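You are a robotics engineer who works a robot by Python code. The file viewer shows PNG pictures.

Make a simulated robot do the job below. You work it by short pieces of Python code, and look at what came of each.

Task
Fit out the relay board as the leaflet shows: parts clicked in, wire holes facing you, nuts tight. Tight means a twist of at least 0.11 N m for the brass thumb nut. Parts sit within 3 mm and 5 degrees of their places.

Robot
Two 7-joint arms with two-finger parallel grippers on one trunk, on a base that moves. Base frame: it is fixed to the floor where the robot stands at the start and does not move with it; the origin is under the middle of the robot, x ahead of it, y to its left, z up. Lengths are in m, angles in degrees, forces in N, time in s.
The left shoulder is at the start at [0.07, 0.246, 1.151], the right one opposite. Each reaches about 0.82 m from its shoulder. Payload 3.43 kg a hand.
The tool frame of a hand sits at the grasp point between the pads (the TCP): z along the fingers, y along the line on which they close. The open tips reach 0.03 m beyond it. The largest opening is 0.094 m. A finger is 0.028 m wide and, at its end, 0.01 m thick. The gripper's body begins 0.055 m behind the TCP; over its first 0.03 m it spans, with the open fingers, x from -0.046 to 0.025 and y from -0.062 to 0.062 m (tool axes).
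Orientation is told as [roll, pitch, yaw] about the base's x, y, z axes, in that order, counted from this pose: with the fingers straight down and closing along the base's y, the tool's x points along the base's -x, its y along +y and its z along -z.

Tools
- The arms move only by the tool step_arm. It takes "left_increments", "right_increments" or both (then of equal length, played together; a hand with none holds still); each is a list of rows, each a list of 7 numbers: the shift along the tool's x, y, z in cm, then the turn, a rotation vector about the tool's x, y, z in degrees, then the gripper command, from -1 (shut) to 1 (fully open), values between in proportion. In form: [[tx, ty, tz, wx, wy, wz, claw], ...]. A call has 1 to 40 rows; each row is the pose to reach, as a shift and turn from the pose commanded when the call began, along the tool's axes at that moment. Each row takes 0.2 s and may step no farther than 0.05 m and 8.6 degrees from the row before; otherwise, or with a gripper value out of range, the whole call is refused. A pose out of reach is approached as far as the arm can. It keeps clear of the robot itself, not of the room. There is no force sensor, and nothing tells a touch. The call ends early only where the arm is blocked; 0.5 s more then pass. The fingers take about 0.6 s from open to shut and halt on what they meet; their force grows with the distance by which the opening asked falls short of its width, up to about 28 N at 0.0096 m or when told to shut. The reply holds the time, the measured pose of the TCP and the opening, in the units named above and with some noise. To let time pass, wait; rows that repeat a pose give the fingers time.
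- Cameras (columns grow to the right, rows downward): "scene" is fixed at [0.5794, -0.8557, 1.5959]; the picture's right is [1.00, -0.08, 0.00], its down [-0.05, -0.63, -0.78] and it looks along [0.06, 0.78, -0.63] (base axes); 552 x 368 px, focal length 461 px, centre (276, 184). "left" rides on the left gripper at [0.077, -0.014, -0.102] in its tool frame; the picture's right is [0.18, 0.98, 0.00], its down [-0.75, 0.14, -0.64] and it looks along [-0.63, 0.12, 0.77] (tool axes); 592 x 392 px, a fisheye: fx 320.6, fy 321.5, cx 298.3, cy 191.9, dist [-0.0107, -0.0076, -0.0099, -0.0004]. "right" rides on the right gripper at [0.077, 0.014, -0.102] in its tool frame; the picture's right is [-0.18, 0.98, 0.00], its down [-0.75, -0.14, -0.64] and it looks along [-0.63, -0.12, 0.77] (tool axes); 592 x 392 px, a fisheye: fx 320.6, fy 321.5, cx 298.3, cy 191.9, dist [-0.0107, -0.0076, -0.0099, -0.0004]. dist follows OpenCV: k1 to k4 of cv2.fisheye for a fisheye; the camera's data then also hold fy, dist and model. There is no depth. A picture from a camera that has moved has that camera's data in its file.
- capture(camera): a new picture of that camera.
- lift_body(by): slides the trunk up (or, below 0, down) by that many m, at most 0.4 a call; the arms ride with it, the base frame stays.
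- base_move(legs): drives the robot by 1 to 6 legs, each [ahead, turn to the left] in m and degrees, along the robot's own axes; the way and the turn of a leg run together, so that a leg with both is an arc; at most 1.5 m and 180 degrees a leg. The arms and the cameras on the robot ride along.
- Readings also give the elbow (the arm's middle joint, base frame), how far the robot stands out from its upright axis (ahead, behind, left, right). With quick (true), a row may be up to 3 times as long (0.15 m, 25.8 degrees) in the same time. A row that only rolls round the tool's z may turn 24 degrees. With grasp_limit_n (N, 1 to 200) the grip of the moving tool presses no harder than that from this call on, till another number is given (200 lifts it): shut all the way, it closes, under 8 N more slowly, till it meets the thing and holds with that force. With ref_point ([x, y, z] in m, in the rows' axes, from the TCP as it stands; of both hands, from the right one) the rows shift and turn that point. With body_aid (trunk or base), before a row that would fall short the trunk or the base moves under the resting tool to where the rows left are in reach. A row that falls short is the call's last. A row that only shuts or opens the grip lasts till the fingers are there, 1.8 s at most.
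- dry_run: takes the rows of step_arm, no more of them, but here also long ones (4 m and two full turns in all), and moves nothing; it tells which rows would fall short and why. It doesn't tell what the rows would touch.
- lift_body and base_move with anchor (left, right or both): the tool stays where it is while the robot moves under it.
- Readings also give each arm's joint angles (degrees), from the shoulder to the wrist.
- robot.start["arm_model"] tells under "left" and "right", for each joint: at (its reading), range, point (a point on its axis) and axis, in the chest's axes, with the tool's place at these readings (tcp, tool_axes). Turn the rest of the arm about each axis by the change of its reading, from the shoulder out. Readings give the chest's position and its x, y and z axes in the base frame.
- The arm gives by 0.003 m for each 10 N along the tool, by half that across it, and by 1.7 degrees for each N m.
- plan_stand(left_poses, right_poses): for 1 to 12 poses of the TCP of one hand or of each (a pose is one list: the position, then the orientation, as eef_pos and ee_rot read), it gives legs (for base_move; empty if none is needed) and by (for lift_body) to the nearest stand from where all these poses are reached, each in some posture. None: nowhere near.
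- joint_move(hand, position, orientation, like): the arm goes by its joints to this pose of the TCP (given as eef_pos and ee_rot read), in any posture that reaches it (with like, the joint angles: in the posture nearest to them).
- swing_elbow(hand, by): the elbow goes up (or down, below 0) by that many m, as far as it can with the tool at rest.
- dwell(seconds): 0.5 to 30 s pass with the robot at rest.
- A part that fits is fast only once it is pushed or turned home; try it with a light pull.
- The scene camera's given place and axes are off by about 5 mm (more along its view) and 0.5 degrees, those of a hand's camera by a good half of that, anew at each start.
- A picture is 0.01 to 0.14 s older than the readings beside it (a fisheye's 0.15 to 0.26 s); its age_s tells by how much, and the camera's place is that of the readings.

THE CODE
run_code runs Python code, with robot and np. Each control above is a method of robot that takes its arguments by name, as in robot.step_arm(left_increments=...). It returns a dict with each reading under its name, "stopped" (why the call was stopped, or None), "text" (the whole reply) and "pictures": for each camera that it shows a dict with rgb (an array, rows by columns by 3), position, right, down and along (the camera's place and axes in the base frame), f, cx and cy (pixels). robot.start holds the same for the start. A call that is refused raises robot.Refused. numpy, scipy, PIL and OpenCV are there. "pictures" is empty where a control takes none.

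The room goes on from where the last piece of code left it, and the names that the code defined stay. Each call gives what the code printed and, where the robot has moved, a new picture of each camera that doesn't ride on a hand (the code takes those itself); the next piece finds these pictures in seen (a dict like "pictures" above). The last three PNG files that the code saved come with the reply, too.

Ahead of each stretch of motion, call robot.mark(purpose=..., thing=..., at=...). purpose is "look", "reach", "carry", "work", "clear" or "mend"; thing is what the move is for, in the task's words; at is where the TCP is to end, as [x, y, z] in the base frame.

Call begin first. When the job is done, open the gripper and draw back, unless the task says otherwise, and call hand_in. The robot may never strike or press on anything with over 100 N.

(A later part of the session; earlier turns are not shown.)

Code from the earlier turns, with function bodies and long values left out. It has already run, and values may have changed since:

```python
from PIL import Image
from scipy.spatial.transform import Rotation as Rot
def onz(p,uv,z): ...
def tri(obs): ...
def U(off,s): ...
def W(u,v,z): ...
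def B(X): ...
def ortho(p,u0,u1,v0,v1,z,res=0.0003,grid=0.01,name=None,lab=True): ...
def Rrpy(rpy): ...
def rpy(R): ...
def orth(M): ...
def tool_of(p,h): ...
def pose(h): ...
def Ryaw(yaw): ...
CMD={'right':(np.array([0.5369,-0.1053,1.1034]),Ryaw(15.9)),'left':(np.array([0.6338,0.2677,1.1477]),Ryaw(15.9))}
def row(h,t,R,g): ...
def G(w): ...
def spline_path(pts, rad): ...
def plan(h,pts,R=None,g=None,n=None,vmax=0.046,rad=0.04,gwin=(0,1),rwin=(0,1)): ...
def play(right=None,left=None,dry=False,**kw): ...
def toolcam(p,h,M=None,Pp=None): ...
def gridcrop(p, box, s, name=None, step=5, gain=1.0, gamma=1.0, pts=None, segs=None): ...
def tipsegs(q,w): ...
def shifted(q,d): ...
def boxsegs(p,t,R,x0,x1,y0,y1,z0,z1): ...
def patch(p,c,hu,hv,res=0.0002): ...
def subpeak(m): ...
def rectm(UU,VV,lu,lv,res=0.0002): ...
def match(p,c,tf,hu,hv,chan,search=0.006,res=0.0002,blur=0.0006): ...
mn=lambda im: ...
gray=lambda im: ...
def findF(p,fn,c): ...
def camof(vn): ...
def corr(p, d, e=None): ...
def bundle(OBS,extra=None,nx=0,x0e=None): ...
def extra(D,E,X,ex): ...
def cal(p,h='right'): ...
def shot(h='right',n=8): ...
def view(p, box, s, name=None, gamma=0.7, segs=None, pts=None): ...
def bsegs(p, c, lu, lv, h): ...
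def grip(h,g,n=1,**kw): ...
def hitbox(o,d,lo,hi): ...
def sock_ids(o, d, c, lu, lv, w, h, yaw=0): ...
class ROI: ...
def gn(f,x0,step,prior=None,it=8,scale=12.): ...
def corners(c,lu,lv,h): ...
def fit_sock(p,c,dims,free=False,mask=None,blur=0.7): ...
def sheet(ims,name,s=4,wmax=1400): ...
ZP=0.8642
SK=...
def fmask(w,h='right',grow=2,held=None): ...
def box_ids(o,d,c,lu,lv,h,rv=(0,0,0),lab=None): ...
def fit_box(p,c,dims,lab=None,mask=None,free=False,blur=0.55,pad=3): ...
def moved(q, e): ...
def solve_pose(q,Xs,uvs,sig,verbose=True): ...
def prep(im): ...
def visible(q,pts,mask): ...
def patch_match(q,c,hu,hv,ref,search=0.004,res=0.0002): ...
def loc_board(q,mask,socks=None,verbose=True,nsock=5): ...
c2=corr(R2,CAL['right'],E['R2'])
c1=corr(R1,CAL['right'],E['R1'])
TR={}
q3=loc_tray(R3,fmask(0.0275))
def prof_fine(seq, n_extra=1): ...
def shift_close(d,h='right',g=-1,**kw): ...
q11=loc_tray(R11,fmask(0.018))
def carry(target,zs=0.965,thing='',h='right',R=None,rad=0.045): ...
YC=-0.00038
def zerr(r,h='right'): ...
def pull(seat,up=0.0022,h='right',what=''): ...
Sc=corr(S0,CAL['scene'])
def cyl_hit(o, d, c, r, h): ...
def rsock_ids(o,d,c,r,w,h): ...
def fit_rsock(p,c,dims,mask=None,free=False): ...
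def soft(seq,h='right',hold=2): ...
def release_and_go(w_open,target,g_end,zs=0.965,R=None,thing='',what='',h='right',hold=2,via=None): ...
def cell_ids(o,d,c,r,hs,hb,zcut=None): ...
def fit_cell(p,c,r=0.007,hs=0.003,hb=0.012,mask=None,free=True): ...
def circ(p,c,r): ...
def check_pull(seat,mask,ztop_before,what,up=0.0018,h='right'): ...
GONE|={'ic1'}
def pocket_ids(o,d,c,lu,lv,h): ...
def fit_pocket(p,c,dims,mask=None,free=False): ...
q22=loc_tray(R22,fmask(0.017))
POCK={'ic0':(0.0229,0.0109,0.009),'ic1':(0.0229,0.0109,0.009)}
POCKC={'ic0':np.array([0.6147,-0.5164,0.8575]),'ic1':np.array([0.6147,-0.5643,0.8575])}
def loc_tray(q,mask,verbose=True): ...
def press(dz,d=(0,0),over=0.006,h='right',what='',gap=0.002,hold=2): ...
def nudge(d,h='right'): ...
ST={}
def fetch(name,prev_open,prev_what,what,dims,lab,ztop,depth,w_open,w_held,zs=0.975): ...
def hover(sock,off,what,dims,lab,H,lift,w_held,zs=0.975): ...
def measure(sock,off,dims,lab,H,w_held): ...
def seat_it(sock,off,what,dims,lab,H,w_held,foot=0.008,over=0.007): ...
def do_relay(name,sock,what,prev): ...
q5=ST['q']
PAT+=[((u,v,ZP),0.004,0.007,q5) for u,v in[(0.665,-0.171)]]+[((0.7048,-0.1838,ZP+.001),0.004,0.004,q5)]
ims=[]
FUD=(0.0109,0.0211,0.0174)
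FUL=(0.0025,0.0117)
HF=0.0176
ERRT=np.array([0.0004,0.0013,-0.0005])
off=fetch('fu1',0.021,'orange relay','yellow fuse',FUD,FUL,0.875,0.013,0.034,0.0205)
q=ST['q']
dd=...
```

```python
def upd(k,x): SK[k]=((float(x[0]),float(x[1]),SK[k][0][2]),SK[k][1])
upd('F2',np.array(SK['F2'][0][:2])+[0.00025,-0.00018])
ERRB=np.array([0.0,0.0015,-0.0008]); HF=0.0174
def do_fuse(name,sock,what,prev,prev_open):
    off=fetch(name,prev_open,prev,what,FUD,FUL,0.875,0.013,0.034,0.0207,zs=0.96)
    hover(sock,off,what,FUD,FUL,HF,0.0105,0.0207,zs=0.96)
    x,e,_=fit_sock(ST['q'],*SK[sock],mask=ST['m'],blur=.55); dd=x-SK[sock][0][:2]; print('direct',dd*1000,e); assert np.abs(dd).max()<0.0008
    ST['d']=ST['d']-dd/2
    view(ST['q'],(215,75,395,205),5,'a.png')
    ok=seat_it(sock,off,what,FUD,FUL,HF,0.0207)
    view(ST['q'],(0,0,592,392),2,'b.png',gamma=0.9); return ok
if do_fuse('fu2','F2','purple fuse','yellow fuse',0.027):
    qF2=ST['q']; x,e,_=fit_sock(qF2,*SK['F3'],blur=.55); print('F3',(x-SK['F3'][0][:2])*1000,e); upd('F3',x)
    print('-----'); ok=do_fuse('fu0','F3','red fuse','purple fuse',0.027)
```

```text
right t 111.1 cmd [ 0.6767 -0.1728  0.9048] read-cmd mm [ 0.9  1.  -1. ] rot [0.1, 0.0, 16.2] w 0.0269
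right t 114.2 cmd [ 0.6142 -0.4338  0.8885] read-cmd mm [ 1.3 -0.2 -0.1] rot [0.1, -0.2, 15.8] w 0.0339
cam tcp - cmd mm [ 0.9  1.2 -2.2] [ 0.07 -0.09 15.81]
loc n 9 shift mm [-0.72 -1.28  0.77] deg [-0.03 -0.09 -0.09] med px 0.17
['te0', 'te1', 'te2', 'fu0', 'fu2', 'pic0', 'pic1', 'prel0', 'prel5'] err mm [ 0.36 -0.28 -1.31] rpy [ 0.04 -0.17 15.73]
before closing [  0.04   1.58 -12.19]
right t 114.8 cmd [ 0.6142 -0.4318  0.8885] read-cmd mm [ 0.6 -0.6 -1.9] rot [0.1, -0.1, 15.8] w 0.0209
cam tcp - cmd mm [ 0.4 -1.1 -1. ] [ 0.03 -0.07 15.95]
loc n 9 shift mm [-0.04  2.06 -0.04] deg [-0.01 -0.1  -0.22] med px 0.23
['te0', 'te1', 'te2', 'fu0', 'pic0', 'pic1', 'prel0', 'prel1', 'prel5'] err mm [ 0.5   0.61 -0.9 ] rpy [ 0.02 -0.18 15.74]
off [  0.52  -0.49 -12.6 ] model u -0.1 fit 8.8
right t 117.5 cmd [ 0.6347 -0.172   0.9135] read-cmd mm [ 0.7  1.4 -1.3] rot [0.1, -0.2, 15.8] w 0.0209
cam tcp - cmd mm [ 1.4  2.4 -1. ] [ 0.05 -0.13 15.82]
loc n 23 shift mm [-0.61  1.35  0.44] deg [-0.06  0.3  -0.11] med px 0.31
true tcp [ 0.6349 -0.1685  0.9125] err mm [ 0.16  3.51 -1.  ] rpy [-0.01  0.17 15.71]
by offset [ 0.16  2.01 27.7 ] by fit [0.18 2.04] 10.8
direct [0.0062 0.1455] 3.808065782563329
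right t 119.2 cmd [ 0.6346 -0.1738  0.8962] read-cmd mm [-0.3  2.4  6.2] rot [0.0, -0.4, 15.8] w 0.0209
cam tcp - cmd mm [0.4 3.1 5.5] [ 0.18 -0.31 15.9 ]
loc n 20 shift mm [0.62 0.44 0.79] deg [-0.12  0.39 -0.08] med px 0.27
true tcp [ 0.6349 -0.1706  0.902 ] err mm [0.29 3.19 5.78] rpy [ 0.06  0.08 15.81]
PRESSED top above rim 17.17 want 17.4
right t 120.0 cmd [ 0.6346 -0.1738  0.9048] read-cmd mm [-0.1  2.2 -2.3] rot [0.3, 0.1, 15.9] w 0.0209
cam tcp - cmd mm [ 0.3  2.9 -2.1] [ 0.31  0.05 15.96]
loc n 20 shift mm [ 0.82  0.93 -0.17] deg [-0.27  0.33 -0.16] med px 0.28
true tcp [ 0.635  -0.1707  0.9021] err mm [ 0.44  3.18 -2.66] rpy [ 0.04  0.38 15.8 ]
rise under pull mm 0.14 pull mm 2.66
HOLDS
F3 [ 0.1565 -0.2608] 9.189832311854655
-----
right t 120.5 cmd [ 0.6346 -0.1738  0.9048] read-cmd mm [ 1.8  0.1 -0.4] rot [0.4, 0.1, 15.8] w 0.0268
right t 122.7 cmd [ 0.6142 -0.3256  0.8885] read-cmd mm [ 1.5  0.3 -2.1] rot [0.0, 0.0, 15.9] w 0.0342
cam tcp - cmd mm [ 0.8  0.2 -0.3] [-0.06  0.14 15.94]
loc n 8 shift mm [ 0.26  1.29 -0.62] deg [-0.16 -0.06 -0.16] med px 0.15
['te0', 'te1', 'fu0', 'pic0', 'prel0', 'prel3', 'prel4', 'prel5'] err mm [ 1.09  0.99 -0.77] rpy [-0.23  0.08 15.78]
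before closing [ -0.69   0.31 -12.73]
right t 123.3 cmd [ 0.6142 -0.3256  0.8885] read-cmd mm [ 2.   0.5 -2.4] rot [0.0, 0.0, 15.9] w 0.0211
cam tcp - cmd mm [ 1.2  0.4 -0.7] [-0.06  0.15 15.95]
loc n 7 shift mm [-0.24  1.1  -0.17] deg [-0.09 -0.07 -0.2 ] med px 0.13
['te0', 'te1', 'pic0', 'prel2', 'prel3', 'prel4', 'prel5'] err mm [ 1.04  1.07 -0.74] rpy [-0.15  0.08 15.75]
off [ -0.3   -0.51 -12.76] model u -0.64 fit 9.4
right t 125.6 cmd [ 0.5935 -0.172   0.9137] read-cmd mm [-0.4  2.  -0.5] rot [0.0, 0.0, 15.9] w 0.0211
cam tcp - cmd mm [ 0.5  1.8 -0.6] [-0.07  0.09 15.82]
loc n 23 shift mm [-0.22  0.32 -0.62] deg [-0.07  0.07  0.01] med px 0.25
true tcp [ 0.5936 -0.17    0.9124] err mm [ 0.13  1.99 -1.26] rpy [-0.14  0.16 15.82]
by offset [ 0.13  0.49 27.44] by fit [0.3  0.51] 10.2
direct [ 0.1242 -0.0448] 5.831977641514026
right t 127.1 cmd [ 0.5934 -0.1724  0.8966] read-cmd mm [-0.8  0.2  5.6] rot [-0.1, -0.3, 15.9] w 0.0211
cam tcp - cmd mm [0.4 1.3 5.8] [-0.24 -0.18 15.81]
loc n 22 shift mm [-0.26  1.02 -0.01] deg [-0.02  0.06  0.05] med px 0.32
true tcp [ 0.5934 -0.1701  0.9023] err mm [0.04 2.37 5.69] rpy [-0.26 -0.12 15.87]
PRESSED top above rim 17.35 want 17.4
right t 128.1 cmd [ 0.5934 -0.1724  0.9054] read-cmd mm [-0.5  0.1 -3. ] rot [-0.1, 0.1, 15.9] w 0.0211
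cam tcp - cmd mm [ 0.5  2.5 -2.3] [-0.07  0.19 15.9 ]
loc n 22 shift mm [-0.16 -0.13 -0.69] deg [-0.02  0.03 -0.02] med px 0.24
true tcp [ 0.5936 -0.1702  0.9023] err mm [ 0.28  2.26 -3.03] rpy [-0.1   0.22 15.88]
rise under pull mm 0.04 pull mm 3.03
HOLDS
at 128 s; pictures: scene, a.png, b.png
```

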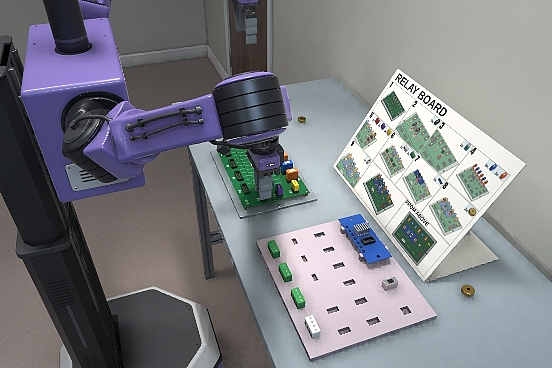

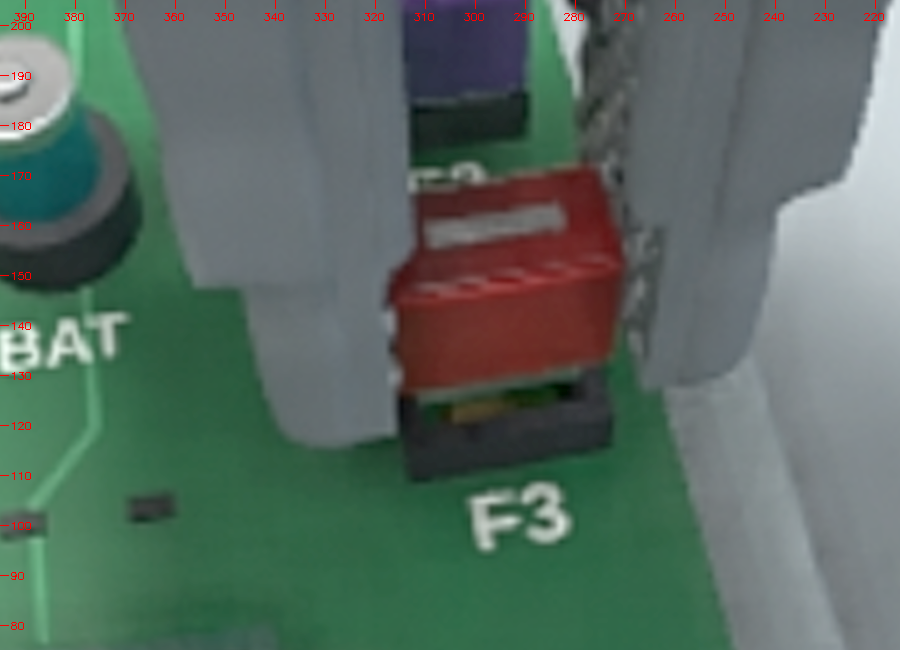

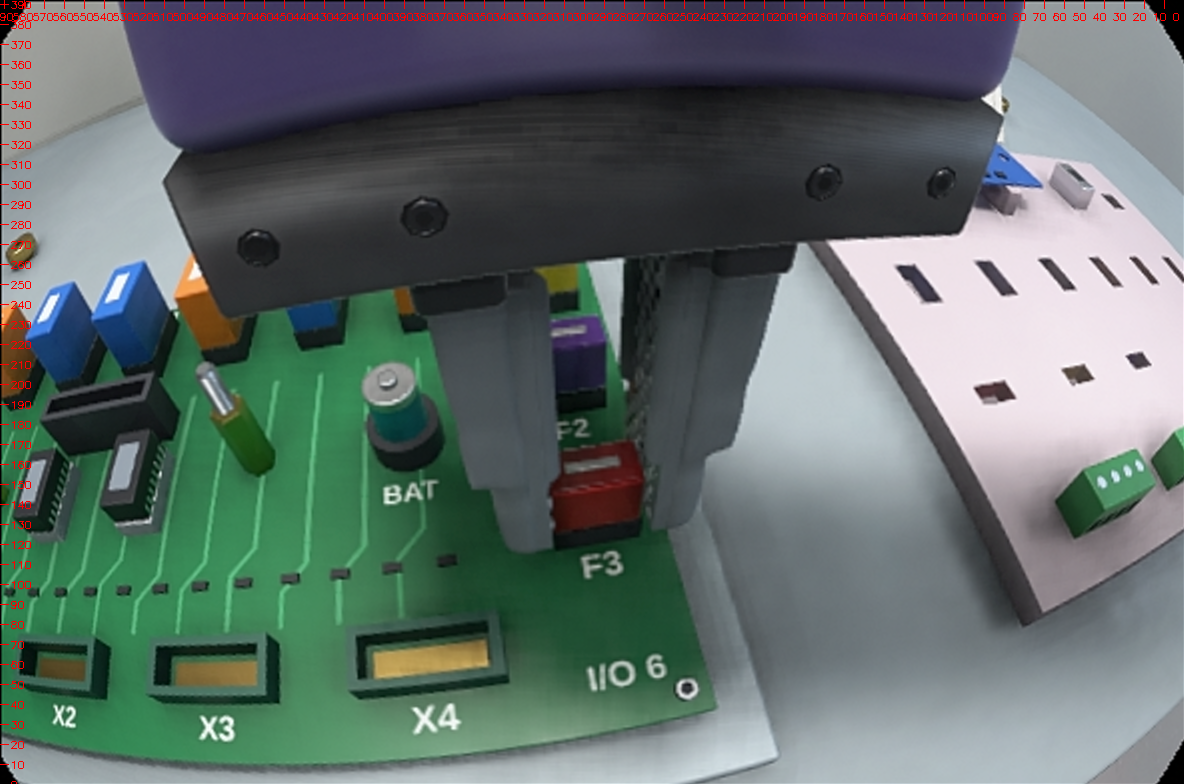

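```python
qa=ST['closed']; qb=ST['pre']; ims=[]
for nm,q,ks in (('qa',qa,(0,1,2)),('q3',q3,(1,2,3)),('q11',q11,(1,2))):
    for k in ks:
        x,e,im=fit_box(q,TR[f'te{k}'],(0.016,0.035,0.018),None,free=True,pad=2); ims.append(im); print(nm,k,np.round(x*1000,2),round(e,1),TR[f'te{k}'])
sheet(ims,'a.png',3)
for k in (1,2):
    x,e,_=fit_pocket(qa,(*TR[f'fu{k}'][:2],0.8575),(0.0095,0.0175,0.009),free=True); print('pocket',k,x*1000,e)
for k in ('X2','X3','X4'):
    x,e,_=fit_sock(ST['q'],*SK[k],blur=.55); print(k,(x-SK[k][0][:2])*1000,e)
b=B(CMD['right'][0])
s1_=plan('right',[W(b[0],b[1],0.96),W(0.5603,-0.3406,0.96),W(0.5603,-0.3406,0.889)],rad=0.045)
s2_=s1_+[(W(0.5603,-0.3406,0.96),Ryaw(16),0)]+[(W(0.5603,v,0.96),Ryaw(16),0) for v in np.linspace(-0.3,0.04,8)]+[(W(0.5603,0.04,0.9),Ryaw(16),0)]
print(play(s2_,dry=True))
```

```text
qa 0 [ 560.   -339.28   15.32   35.01   18.06] 30.4 [ 0.5607 -0.3393  0.876 ]
qa 1 [ 559.71 -407.34   15.58   35.66   18.28] 30.6 [ 0.5607 -0.4073  0.876 ]
qa 2 [ 559.65 -475.76   15.58   36.73   18.36] 24.2 [ 0.5607 -0.4754  0.876 ]
q3 1 [ 559.69 -407.64   15.48   35.34   18.81] 19.4 [ 0.5607 -0.4073  0.876 ]
q3 2 [ 559.99 -475.26   15.24   35.01   21.1 ] 27.2 [ 0.5607 -0.4754  0.876 ]
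q3 3 [ 559.55 -543.37   15.5    35.73   13.2 ] 17.1 [ 0.5607 -0.5434  0.876 ]
q11 1 [ 559.63 -408.1    15.16   34.55   18.51] 15.0 [ 0.5607 -0.4073  0.876 ]
q11 2 [ 559.72 -475.67   15.55   35.48   19.55] 25.0 [ 0.5607 -0.4754  0.876 ]
pocket 1 [ 614.4861 -378.097     8.8355   17.8592    9.1095] 6.984850917838154
pocket 2 [ 614.5015 -432.1536    8.8122   17.7282    8.7501] 8.569204983868692
X2 [-0.0041  0.1881] 6.27426853539792
X3 [-0.003   0.0497] 5.712686312842918
X4 [-0.0348 -0.0327] 7.819823382761681
every row is in reach
at 128 s; pictures: scene, a.png
```

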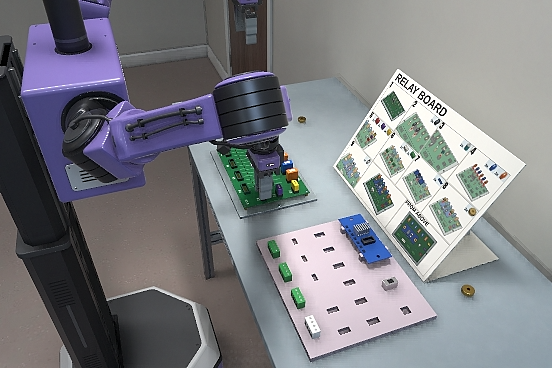

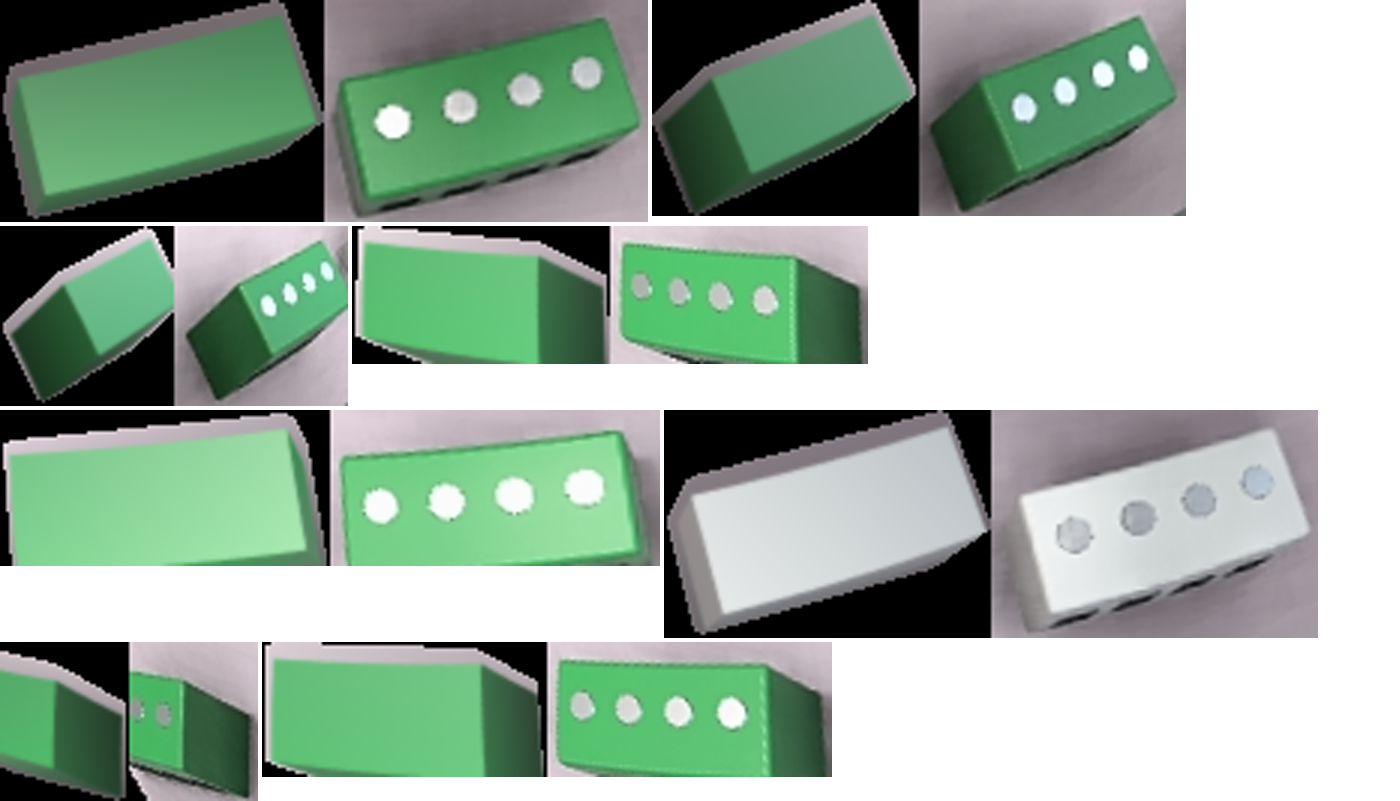

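```python
def box_ids(o,d,c,lu,lv,h,rv=(0,0,0),lab=None):
    Rz=Rot.from_rotvec(rv).as_matrix(); o=(o-c)@Rz; d=d@Rz
    t,ax,_,_=hitbox(o,d,np.array([-lu/2,-lv/2,-h]),np.array([lu/2,lv/2,0])); hit=np.isfinite(t); ids=np.where(hit,1+ax,0)
    if lab:
        Pp=o+d*np.where(hit,t,0)[...,None]
        if lab[0]=='dots':
            vv=abs(abs(abs(Pp[...,1])-0.00875)-0.004375)
            ids=np.where(hit&(ax==2)&(np.hypot(Pp[...,0]-lab[1],vv)<0.0022),4,ids)
            ids=np.where(hit&(ax==0)&(vv<lab[3])&(abs(Pp[...,2]+lab[2])<lab[3]),2,ids)
        else: ids=np.where(hit&(ax==2)&(abs(Pp[...,0])<lab[0]/2)&(abs(Pp[...,1])<lab[1]/2),4,ids)
    return ids
for k in range(3): POCK[f'fu{k}']=(0.0088,0.0178,0.009); POCKC[f'fu{k}']=np.array([0.6145,-0.3242-0.054*k,0.8575])
TED=(0.0153,0.035,0.0181); TEL=('dots',0.0011,0.0105,0.0028); ZTE=0.8757; HT=0.0181
TC={f'te{k}':np.array([0.5597,TR[f'te{k}'][1],ZTE]) for k in range(4)}
def fetch(name,prev_open,prev_what,what,dims,lab,ztop,depth,w_open,w_held,zs=0.975):
    c=TC.get(name,TR.get(name)); c=np.array([c[0],c[1],ztop])
    r=release_and_go(prev_open,c+[0,0,depth]-ERRT,G(w_open),zs=zs,thing=what+' on the tray',what=prev_what,hold=1)
    q=loc_tray(shot(n=3),fmask(w_open)); o=c-B(q['t']); print('before closing',np.round(o*1000,2)); ST['pre']=q
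    assert abs(o[1])<0.004 and abs(o[0])<0.005 and abs(o[2]+depth)<0.005
    r=shift_close([o[0] if abs(o[0])>0.002 else 0,(o[1]-YC)*.8 if abs(o[1]-YC)>0.0009 else 0,0])
    q=loc_tray(shot(n=3),fmask(w_held+0.003)); ST['closed']=q
    x,e,im=fit_box(q,c,dims,lab,fmask(w_held+.0005,grow=0),pad=1); ST['fitim']=im
    off=np.array([x[0],x[1],ztop])-B(q['t']); print('off',np.round(off*1000,2),'model u',round((c[0]-B(q['t'])[0])*1000,2),'fit',round(e,1)); ST['off']=off
    assert abs(r['right_gripper_width']-w_held)<0.002
    GONE.add(name); return off
ERRB=np.array([0.0,0.0022,-0.0008]); ERRT=np.array([0.0006,0.0010,-0.0007])
off=fetch('te0',0.027,'red fuse','green terminal block',TED,TEL,ZTE,0.013,0.047,0.0347,zs=0.96)
sheet([ST['fitim']],'c.png',7)
hover('X1',off,'green terminal block',TED,TEL,HT,0.0105,0.0347,zs=0.96)
x,e,_=fit_sock(ST['q'],*SK['X1'],mask=ST['m'],blur=.55); dd=x-SK['X1'][0][:2]; print('direct',dd*1000,e)
view(ST['q'],(215,75,395,205),5,'a.png',segs=bsegs(ST['q'],B(ST['q']['t'])+off,*TED)); view(ST['q'],(0,0,592,392),2,'b.png',gamma=0.9)
```

```text
right t 128.6 cmd [ 0.5934 -0.1724  0.9054] read-cmd mm [-0.7  1.3  0.2] rot [-0.1, 0.1, 15.9] w 0.0269
right t 130.8 cmd [ 0.5591 -0.3403  0.8894] read-cmd mm [-0.8 -0.2 -1.3] rot [0.1, -0.1, 16.0] w 0.0467
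cam tcp - cmd mm [-0.9  0.8 -0.6] [ 0.13  0.03 16.02]
loc n 4 shift mm [0.99 0.77 0.99] deg [-0.01 -0.02 -0.05] med px 0.17
['te0', 'te2', 'pic0', 'pic1'] err mm [0.13 1.47 0.46] rpy [ 0.12  0.   15.97]
before closing [  0.47  -0.47 -14.16]
right t 131.4 cmd [ 0.5591 -0.3403  0.8894] read-cmd mm [-0.3  0.2 -1.6] rot [0.0, 0.0, 16.0] w 0.0348
cam tcp - cmd mm [-1.   1.5 -1.9] [ 0.05  0.05 15.96]
loc n 3 shift mm [0.42 0.01 1.97] deg [-0.02 -0.01 -0.02] med px 0.13
['te2', 'pic0', 'pic1'] err mm [-0.55  1.46  0.12] rpy [ 0.03  0.03 15.94]
off [  1.05  -0.51 -13.82] model u 1.15 fit 8.7
right t 134.7 cmd [0.5616 0.0394 0.9154] read-cmd mm [-0.3  0.7 -1. ] rot [0.0, 0.0, 16.0] w 0.0348
cam tcp - cmd mm [-0.4  1.7 -1.8] [ 0.02  0.04 15.94]
loc n 19 shift mm [-0.52 -0.38  0.59] deg [ 0.01  0.03 -0.02] med px 0.13
true tcp [0.5606 0.0406 0.9142] err mm [-1.02  1.26 -1.23] rpy [ 0.03  0.07 15.92]
by offset [-1.02 -0.94 28.17] by fit [-1.12 -0.94] 11.1
direct [0.0367 0.0932] 3.1291541607915256
at 135 s; pictures: scene, c.png, a.png, b.png
```

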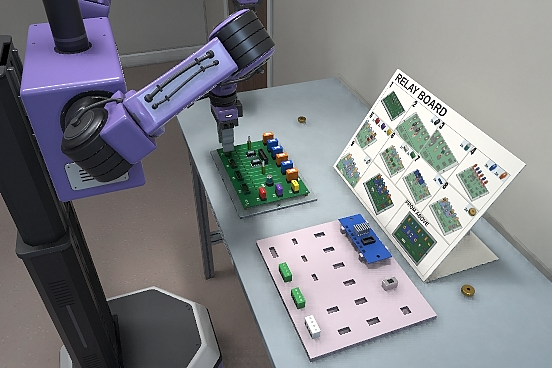

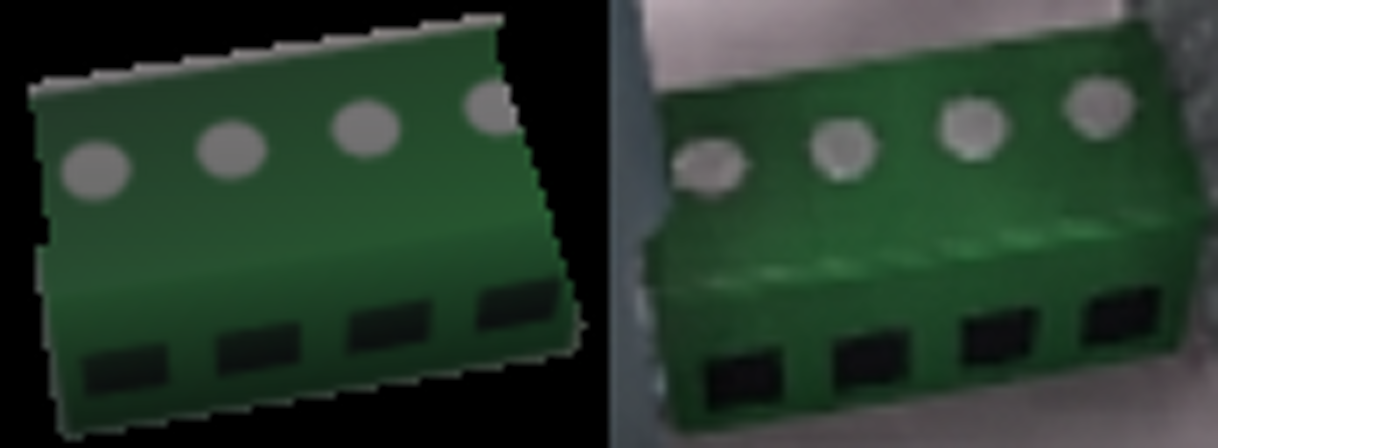

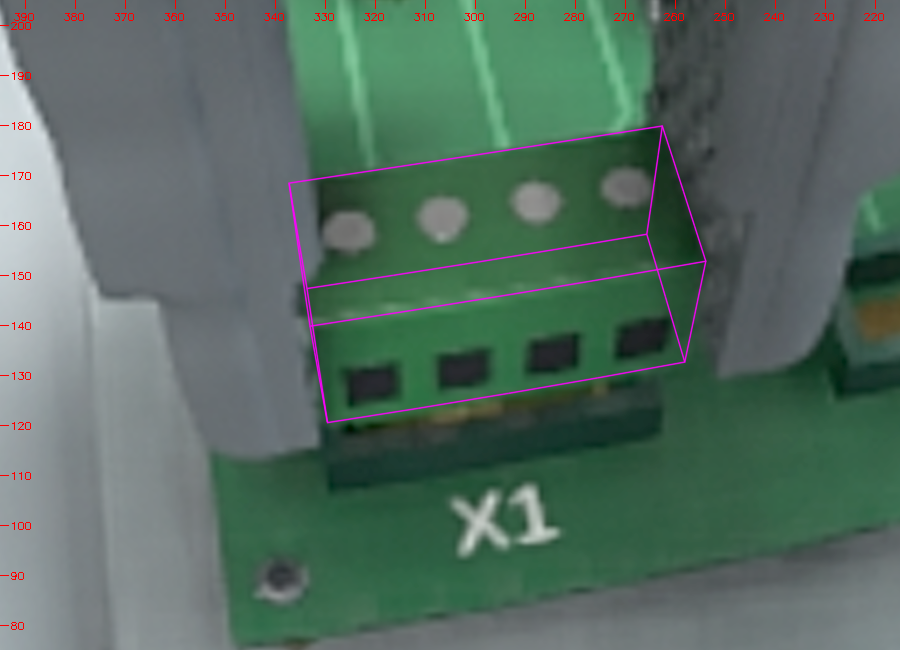

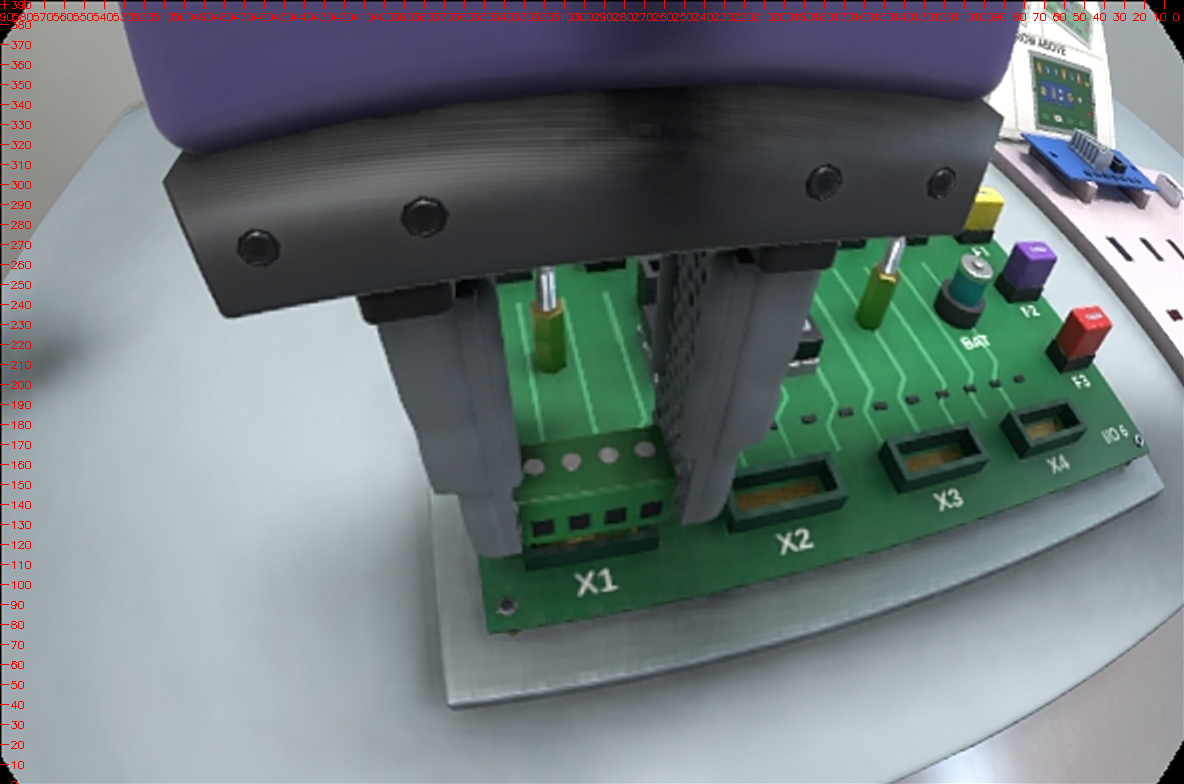

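```python
ok=seat_it('X1',off,'green terminal block',TED,TEL,HT,0.0347)
qX1=ST['q']
PAT+=[((0.549,v,ZP),0.004,0.007,qX1) for v in(0.041,-0.015)]+[((0.546,0.0655,ZP+.001),0.004,0.004,qX1)]
for k in range(4): POCK[f'te{k}']=(0.0118,0.0318,0.009); POCKC[f'te{k}']=np.array([0.5597,TR[f'te{k}'][1],0.8575])
TEL=('dots',0.0011,0.0112,0.0026); ERRB=np.array([-0.0003,0.0018,-0.001])
def fetch_term(name,sock,what,prev):
    off=fetch(name,0.041,prev,what,TED,TEL,ZTE,0.013,0.047,0.0347,zs=0.96); sheet([ST['fitim']],'c.png',5)
    hover(sock,off,what,TED,TEL,HT,0.011,0.0347,zs=0.96)
    x,e,_=fit_sock(ST['q'],*SK[sock],mask=ST['m'],blur=.55); dd=x-SK[sock][0][:2]; print('direct',dd*1000,e); assert np.abs(dd).max()<0.0008
    ST['d']=ST['d']-dd/2
    view(ST['q'],(215,75,395,205),5,'a.png',segs=bsegs(ST['q'],B(ST['q']['t'])+off,*TED)); return off
if ok:
    print('----'); off=fetch_term('te3','X2','white terminal block','green terminal block')
```

```text
right t 136.4 cmd [0.5626 0.0402 0.8983] read-cmd mm [-0.   2.1  6.9] rot [0.0, -0.1, 16.1] w 0.0348
cam tcp - cmd mm [0.9 0.4 6.6] [-0.02 -0.09 15.99]
loc n 18 shift mm [-1.62  0.78 -0.52] deg [0.07 0.   0.01] med px 0.09
true tcp [0.5618 0.0415 0.9044] err mm [-0.74  1.3   6.04] rpy [ 0.04 -0.09 15.99]
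PRESSED top above rim 18.37 want 18.1
right t 137.1 cmd [0.5626 0.0402 0.9074] read-cmd mm [ 0.1  2.2 -2.2] rot [0.0, 0.0, 16.1] w 0.0348
cam tcp - cmd mm [ 0.9  0.4 -2.4] [-0.05  0.01 16.01]
loc n 18 shift mm [-1.6   0.73 -0.62] deg [ 0.08  0.   -0.  ] med px 0.09
true tcp [0.5619 0.0415 0.9044] err mm [-0.67  1.28 -3.06] rpy [ 0.03  0.01 16.  ]
rise under pull mm -0.03 pull mm 3.06
HOLDS
----
right t 138.1 cmd [0.5626 0.0402 0.9074] read-cmd mm [ 0.2  1.2 -0.5] rot [0.0, 0.0, 16.1] w 0.0407
right t 142.1 cmd [ 0.5591 -0.5445  0.8894] read-cmd mm [ 0.7 -0.5 -1.7] rot [-0.1, 0.1, 16.0] w 0.0473
cam tcp - cmd mm [ 0.6  1.2 -1.8] [-0.06  0.21 16.05]
loc n 5 shift mm [ 1.26 -0.04  2.03] deg [ 0.01 -0.07  0.04] med px 0.21
['te1', 'te2', 'pic1', 'pfu1', 'pfu2'] err mm [1.97 1.19 0.36] rpy [-0.05  0.14 16.09]
before closing [ -1.37  -0.19 -14.06]
right t 142.7 cmd [ 0.5591 -0.5445  0.8894] read-cmd mm [ 0.7 -0.5 -1.7] rot [-0.1, 0.1, 16.0] w 0.0348
cam tcp - cmd mm [ 0.6  1.2 -1.7] [-0.09  0.19 16.05]
loc n 5 shift mm [ 0.88 -0.56  0.29] deg [ 0.02 -0.07  0.01] med px 0.3
['te1', 'te2', 'pic1', 'pfu1', 'pfu2'] err mm [ 1.63  0.71 -1.37] rpy [-0.07  0.13 16.06]
off [ -1.01  -0.47 -12.33] model u -1.03 fit 17.4
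right t 146.6 cmd [ 0.5641 -0.0162  0.9146] read-cmd mm [ 0.7  2.1 -0. ] rot [-0.2, 0.2, 16.0] w 0.0348
cam tcp - cmd mm [ 0.5  1.  -1. ] [-0.13  0.14 16.01]
loc n 16 shift mm [-0.39  0.99 -0.79] deg [ 0.    0.01 -0.02] med px 0.14
true tcp [ 0.5642 -0.0142  0.9128] err mm [ 0.11  1.98 -1.79] rpy [-0.13  0.15 15.99]
by offset [ 0.41  0.18 28.31] by fit [0.37 0.15] 18.6
direct [0.0052 0.0234] 2.561012608549711
at 147 s; pictures: scene, c.png, a.png
```

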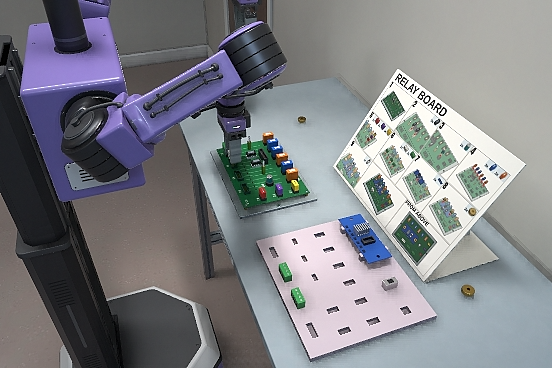

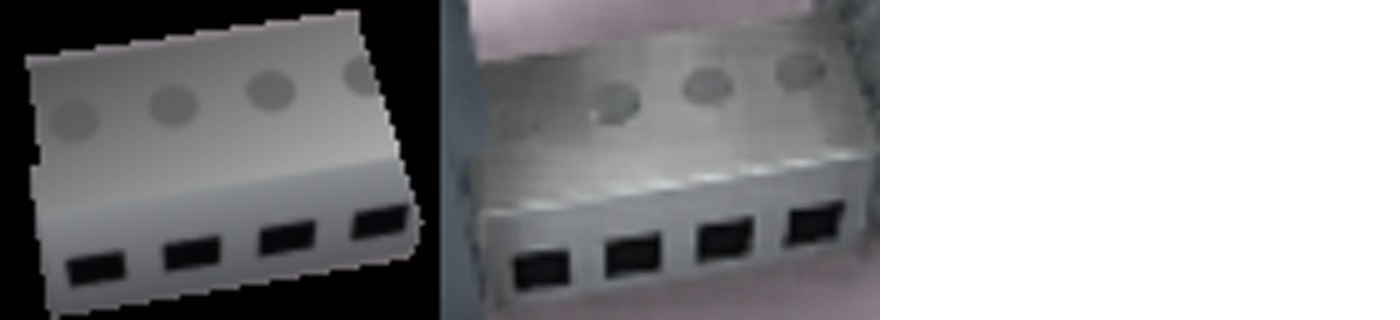

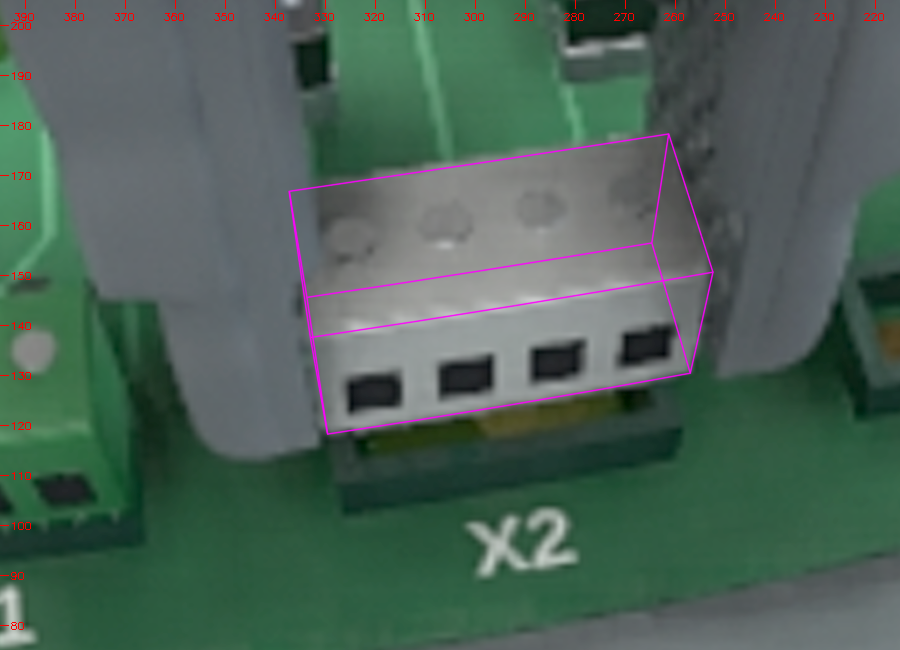

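```python
HT=0.0182
ok=seat_it('X2',off,'white terminal block',TED,TEL,HT,0.0347)
if ok:
    print('----'); off=fetch_term('te2','X3','green terminal block','white terminal block')
    for k in ('te0','te3'):
        x,e,_=fit_pocket(ST['closed'],POCKC[k],POCK[k],free=True); print('pocket',k,x*1000,e)
    ok=seat_it('X3',off,'green terminal block',TED,TEL,HT,0.0347)
    view(ST['q'],(0,0,592,392),2,'b.png',gamma=0.9)
```

```text
right t 148.1 cmd [ 0.5637 -0.0164  0.8974] read-cmd mm [ 0.5 -0.2  7.4] rot [-0.1, 0.0, 16.0] w 0.0348
cam tcp - cmd mm [0.3 0.4 6.2] [-0.11  0.05 16.03]
loc n 13 shift mm [-0.56  1.42 -0.48] deg [ 0.01 -0.   -0.04] med px 0.15
true tcp [ 0.5634 -0.0146  0.9032] err mm [-0.3   1.78  5.75] rpy [-0.1   0.05 15.99]
PRESSED top above rim 18.64 want 18.2
right t 148.9 cmd [ 0.5637 -0.0164  0.9067] read-cmd mm [ 0.6 -0.2 -1.9] rot [-0.1, 0.2, 16.0] w 0.0348
cam tcp - cmd mm [ 0.3  0.6 -2.5] [-0.03  0.25 16.09]
loc n 13 shift mm [-0.49  1.28 -0.96] deg [-0.04 -0.02 -0.08] med px 0.16
true tcp [ 0.5635 -0.0146  0.9032] err mm [-0.22  1.74 -3.42] rpy [-0.06  0.23 16.02]
rise under pull mm 0.07 pull mm 3.42
HOLDS
----
right t 149.5 cmd [ 0.5637 -0.0164  0.9067] read-cmd mm [0.9 1.  0.1] rot [-0.1, 0.2, 16.0] w 0.041
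right t 153.1 cmd [ 0.5591 -0.4764  0.8894] read-cmd mm [1.6 0.7 0.5] rot [-0.1, 0.1, 16.2] w 0.0471
cam tcp - cmd mm [0.5 1.4 0.3] [-0.07  0.13 16.17]
loc n 5 shift mm [-0.33 -0.15  1.43] deg [ 0.04 -0.01  0.01] med px 0.18
['te1', 'te2', 'pfu0', 'pfu1', 'pte0'] err mm [0.21 1.29 1.79] rpy [-0.03  0.11 16.18]
before closing [  0.39  -0.29 -15.49]
right t 154.1 cmd [ 0.5591 -0.4764  0.8894] read-cmd mm [1.7 0.8 0.1] rot [-0.1, 0.1, 16.2] w 0.0351
cam tcp - cmd mm [0.5 1.5 0.1] [-0.07  0.12 16.17]
loc n 5 shift mm [-0.05 -0.68  0.41] deg [ 0.02 -0.02  0.  ] med px 0.25
['te1', 'pfu0', 'pfu1', 'pte0', 'pte3'] err mm [0.53 0.82 0.49] rpy [-0.05  0.1  16.17]
off [  0.33  -0.29 -14.19] model u 0.07 fit 9.5
right t 157.4 cmd [ 0.5628 -0.0724  0.9166] read-cmd mm [ 0.9  2.7 -1.1] rot [-0.1, 0.1, 16.1] w 0.0351
cam tcp - cmd mm [-1.   3.  -0.8] [-0.09 -0.03 16.05]
loc n 12 shift mm [ 0.48  0.44 -0.81] deg [ 0.03  0.03 -0.05] med px 0.15
true tcp [ 0.5622 -0.0689  0.9149] err mm [-0.58  3.44 -1.68] rpy [-0.06 -0.01 16.  ]
by offset [-0.28  1.64 28.52] by fit [-0.11  1.49] 10.0
direct [-0.0455  0.0275] 2.080619402417266
pocket te0 [ 559.3795 -339.4668   11.8674   31.842     8.7889] 8.501277478904093
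pocket te3 [ 559.6342 -543.4316   11.8277   31.7302    8.9962] 7.285599057608398
right t 159.1 cmd [ 0.563  -0.0738  0.8993] read-cmd mm [-0.   2.1  6.8] rot [0.0, 0.1, 16.1] w 0.0351
cam tcp - cmd mm [1.  3.4 5.9] [-0.03  0.05 15.99]
loc n 8 shift mm [-1.24 -0.26 -0.53] deg [-0.01  0.05  0.02] med px 0.13
true tcp [ 0.5626 -0.0706  0.9045] err mm [-0.36  3.14  5.28] rpy [-0.04  0.1  16.01]
PRESSED top above rim 18.16 want 18.2
right t 159.8 cmd [ 0.563  -0.0738  0.908 ] read-cmd mm [-0.   2.1 -1.9] rot [0.0, 0.2, 16.1] w 0.0351
cam tcp - cmd mm [ 1.   3.3 -2.9] [ 0.    0.14 16.01]
loc n 8 shift mm [-1.15 -0.19 -0.48] deg [-0.02  0.08  0.02] med px 0.15
true tcp [ 0.5627 -0.0707  0.9045] err mm [-0.3   3.13 -3.49] rpy [-0.02  0.21 16.04]
rise under pull mm -0.01 pull mm 3.49
HOLDS
at 160 s; pictures: scene, c.png, a.png, b.png
```

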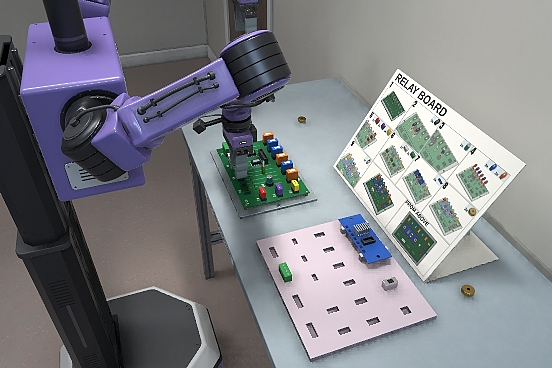

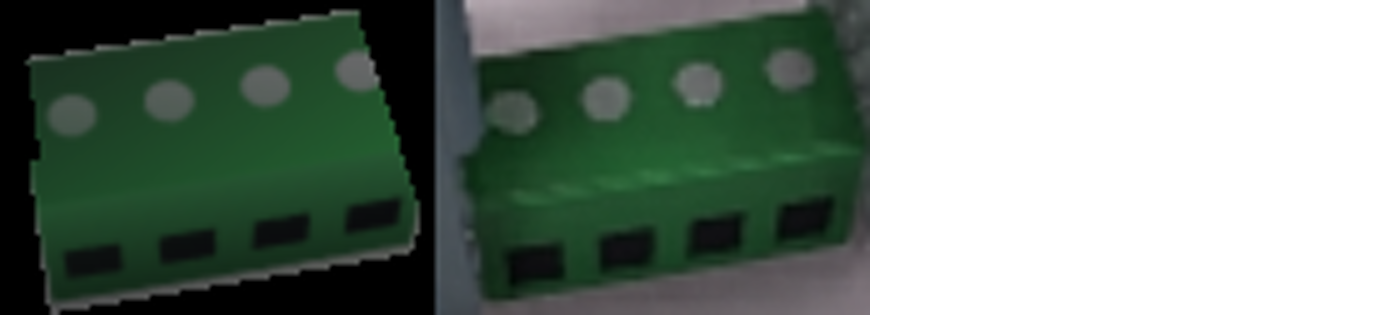

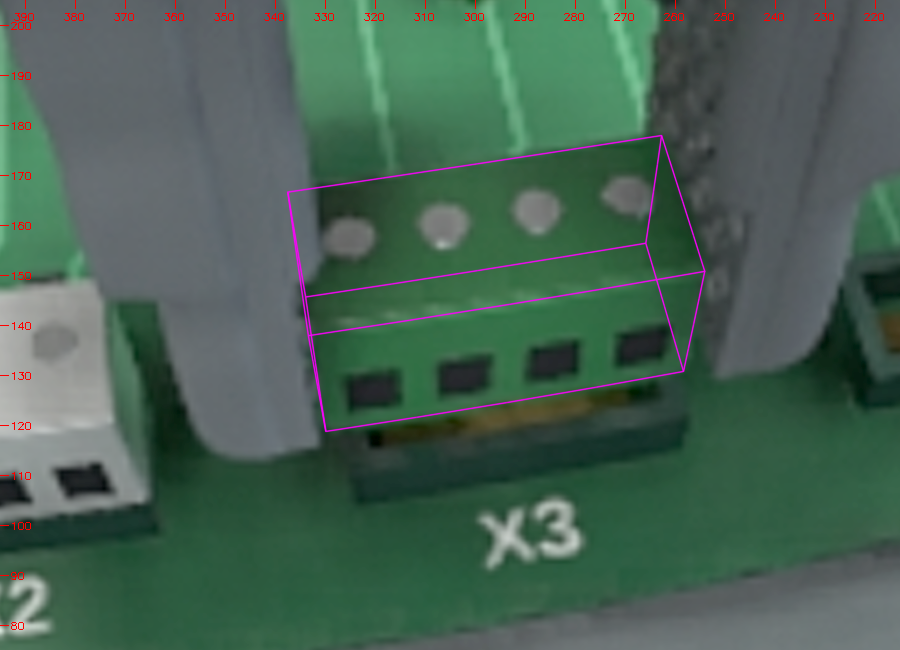

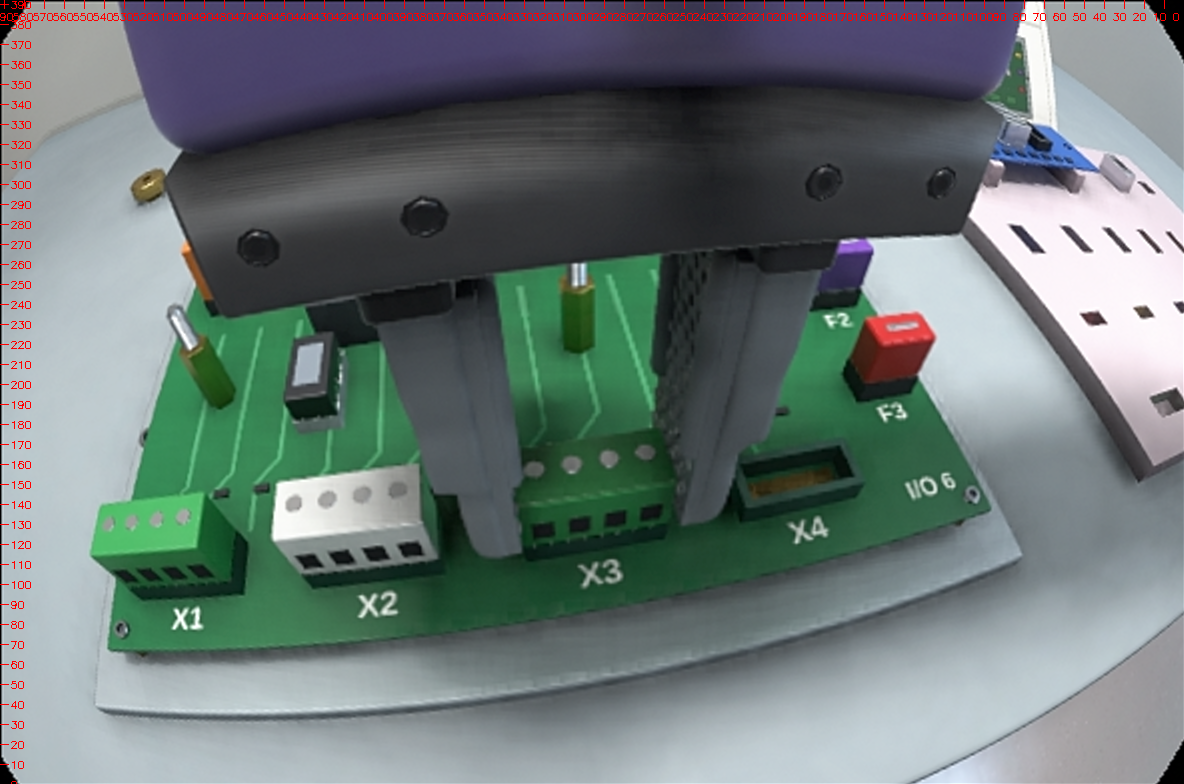

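```python
ERRB=np.array([-0.0003,0.0023,-0.0012]); POCKC['te0'][:2]=[0.5595,-0.3394]
off=fetch_term('te1','X4','green terminal block','green terminal block')
ok=seat_it('X4',off,'green terminal block',TED,TEL,HT,0.0347); qX4=ST['q']
view(qX4,(0,0,592,392),2,'a.png',gamma=0.9)
i1=ortho(c1,0.70,0.81,-0.47,-0.29,0.874,res=0.0002); i2=ortho(Sc,0.70,0.81,-0.47,-0.29,0.874,res=0.0002)
Image.fromarray(np.vstack([i1,i2])).save('b.png')
i1=ortho(q22,0.70,0.81,-0.47,-0.29,0.874,res=0.0002); i2=ortho(q5,0.70,0.81,-0.47,-0.29,0.874,res=0.0002)
Image.fromarray(np.vstack([i1,i2])).save('c.png')
```

```text
right t 160.6 cmd [ 0.563  -0.0738  0.908 ] read-cmd mm [ 0.6 -0.8 -1.3] rot [0.0, 0.2, 16.1] w 0.0409
right t 163.8 cmd [ 0.5591 -0.4084  0.8894] read-cmd mm [ 1.8  0.6 -0.9] rot [-0.1, 0.1, 16.1] w 0.047
cam tcp - cmd mm [ 1.2  0.7 -1.9] [-0.09  0.09 16.2 ]
loc n 6 shift mm [0.06 0.25 1.82] deg [ 0.01  0.   -0.09] med px 0.19
['te1', 'pic1', 'pfu0', 'pte0', 'pte2', 'pte3'] err mm [ 1.19  0.8  -0.09] rpy [-0.09  0.1  16.11]
before closing [ -0.59   0.2  -13.61]
right t 164.5 cmd [ 0.5591 -0.4084  0.8894] read-cmd mm [ 1.   0.2 -0.8] rot [-0.1, 0.1, 16.1] w 0.0347
cam tcp - cmd mm [ 1.3  1.2 -0.6] [ 0.01  0.1  16.09]
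loc n 6 shift mm [ 0.1  -0.89  0.41] deg [-0.02  0.01  0.02] med px 0.08
['pic0', 'pic1', 'pfu0', 'pte0', 'pte2', 'pte3'] err mm [ 1.35  0.28 -0.24] rpy [-0.01  0.11 16.11]
off [  0.11  -0.42 -13.46] model u -0.75 fit 8.8
right t 167.4 cmd [ 0.5631 -0.1287  0.9161] read-cmd mm [ 0.8  0.7 -1.3] rot [-0.1, 0.1, 16.1] w 0.0347
cam tcp - cmd mm [ 1.5  0.4 -1.4] [-0.05  0.22 16.07]
loc n 13 shift mm [-0.57  0.62  0.52] deg [ 0.02 -0.   -0.04] med px 0.15
true tcp [ 0.5641 -0.1276  0.9151] err mm [ 0.93  1.05 -0.92] rpy [-0.03  0.21 16.03]
by offset [ 1.23 -1.25 29.48] by fit [ 1.32 -1.43] 10.1
direct [-0.1165 -0.0672] 2.3100897955996773
right t 169.1 cmd [ 0.5619 -0.1275  0.8978] read-cmd mm [ 2.3 -0.2  5.8] rot [-0.1, 0.0, 16.1] w 0.0347
cam tcp - cmd mm [2.1 0.5 6.9] [-0.03 -0.08 16.18]
loc n 11 shift mm [-0.36  0.47 -2.1 ] deg [-0.01  0.06 -0.09] med px 0.17
true tcp [ 0.5636 -0.1267  0.9025] err mm [1.63 0.82 4.75] rpy [-0.04 -0.02 16.09]
PRESSED top above rim 16.87 want 18.2
NOT HOME
at 169 s; pictures: scene, a.png, b.png, c.png
```

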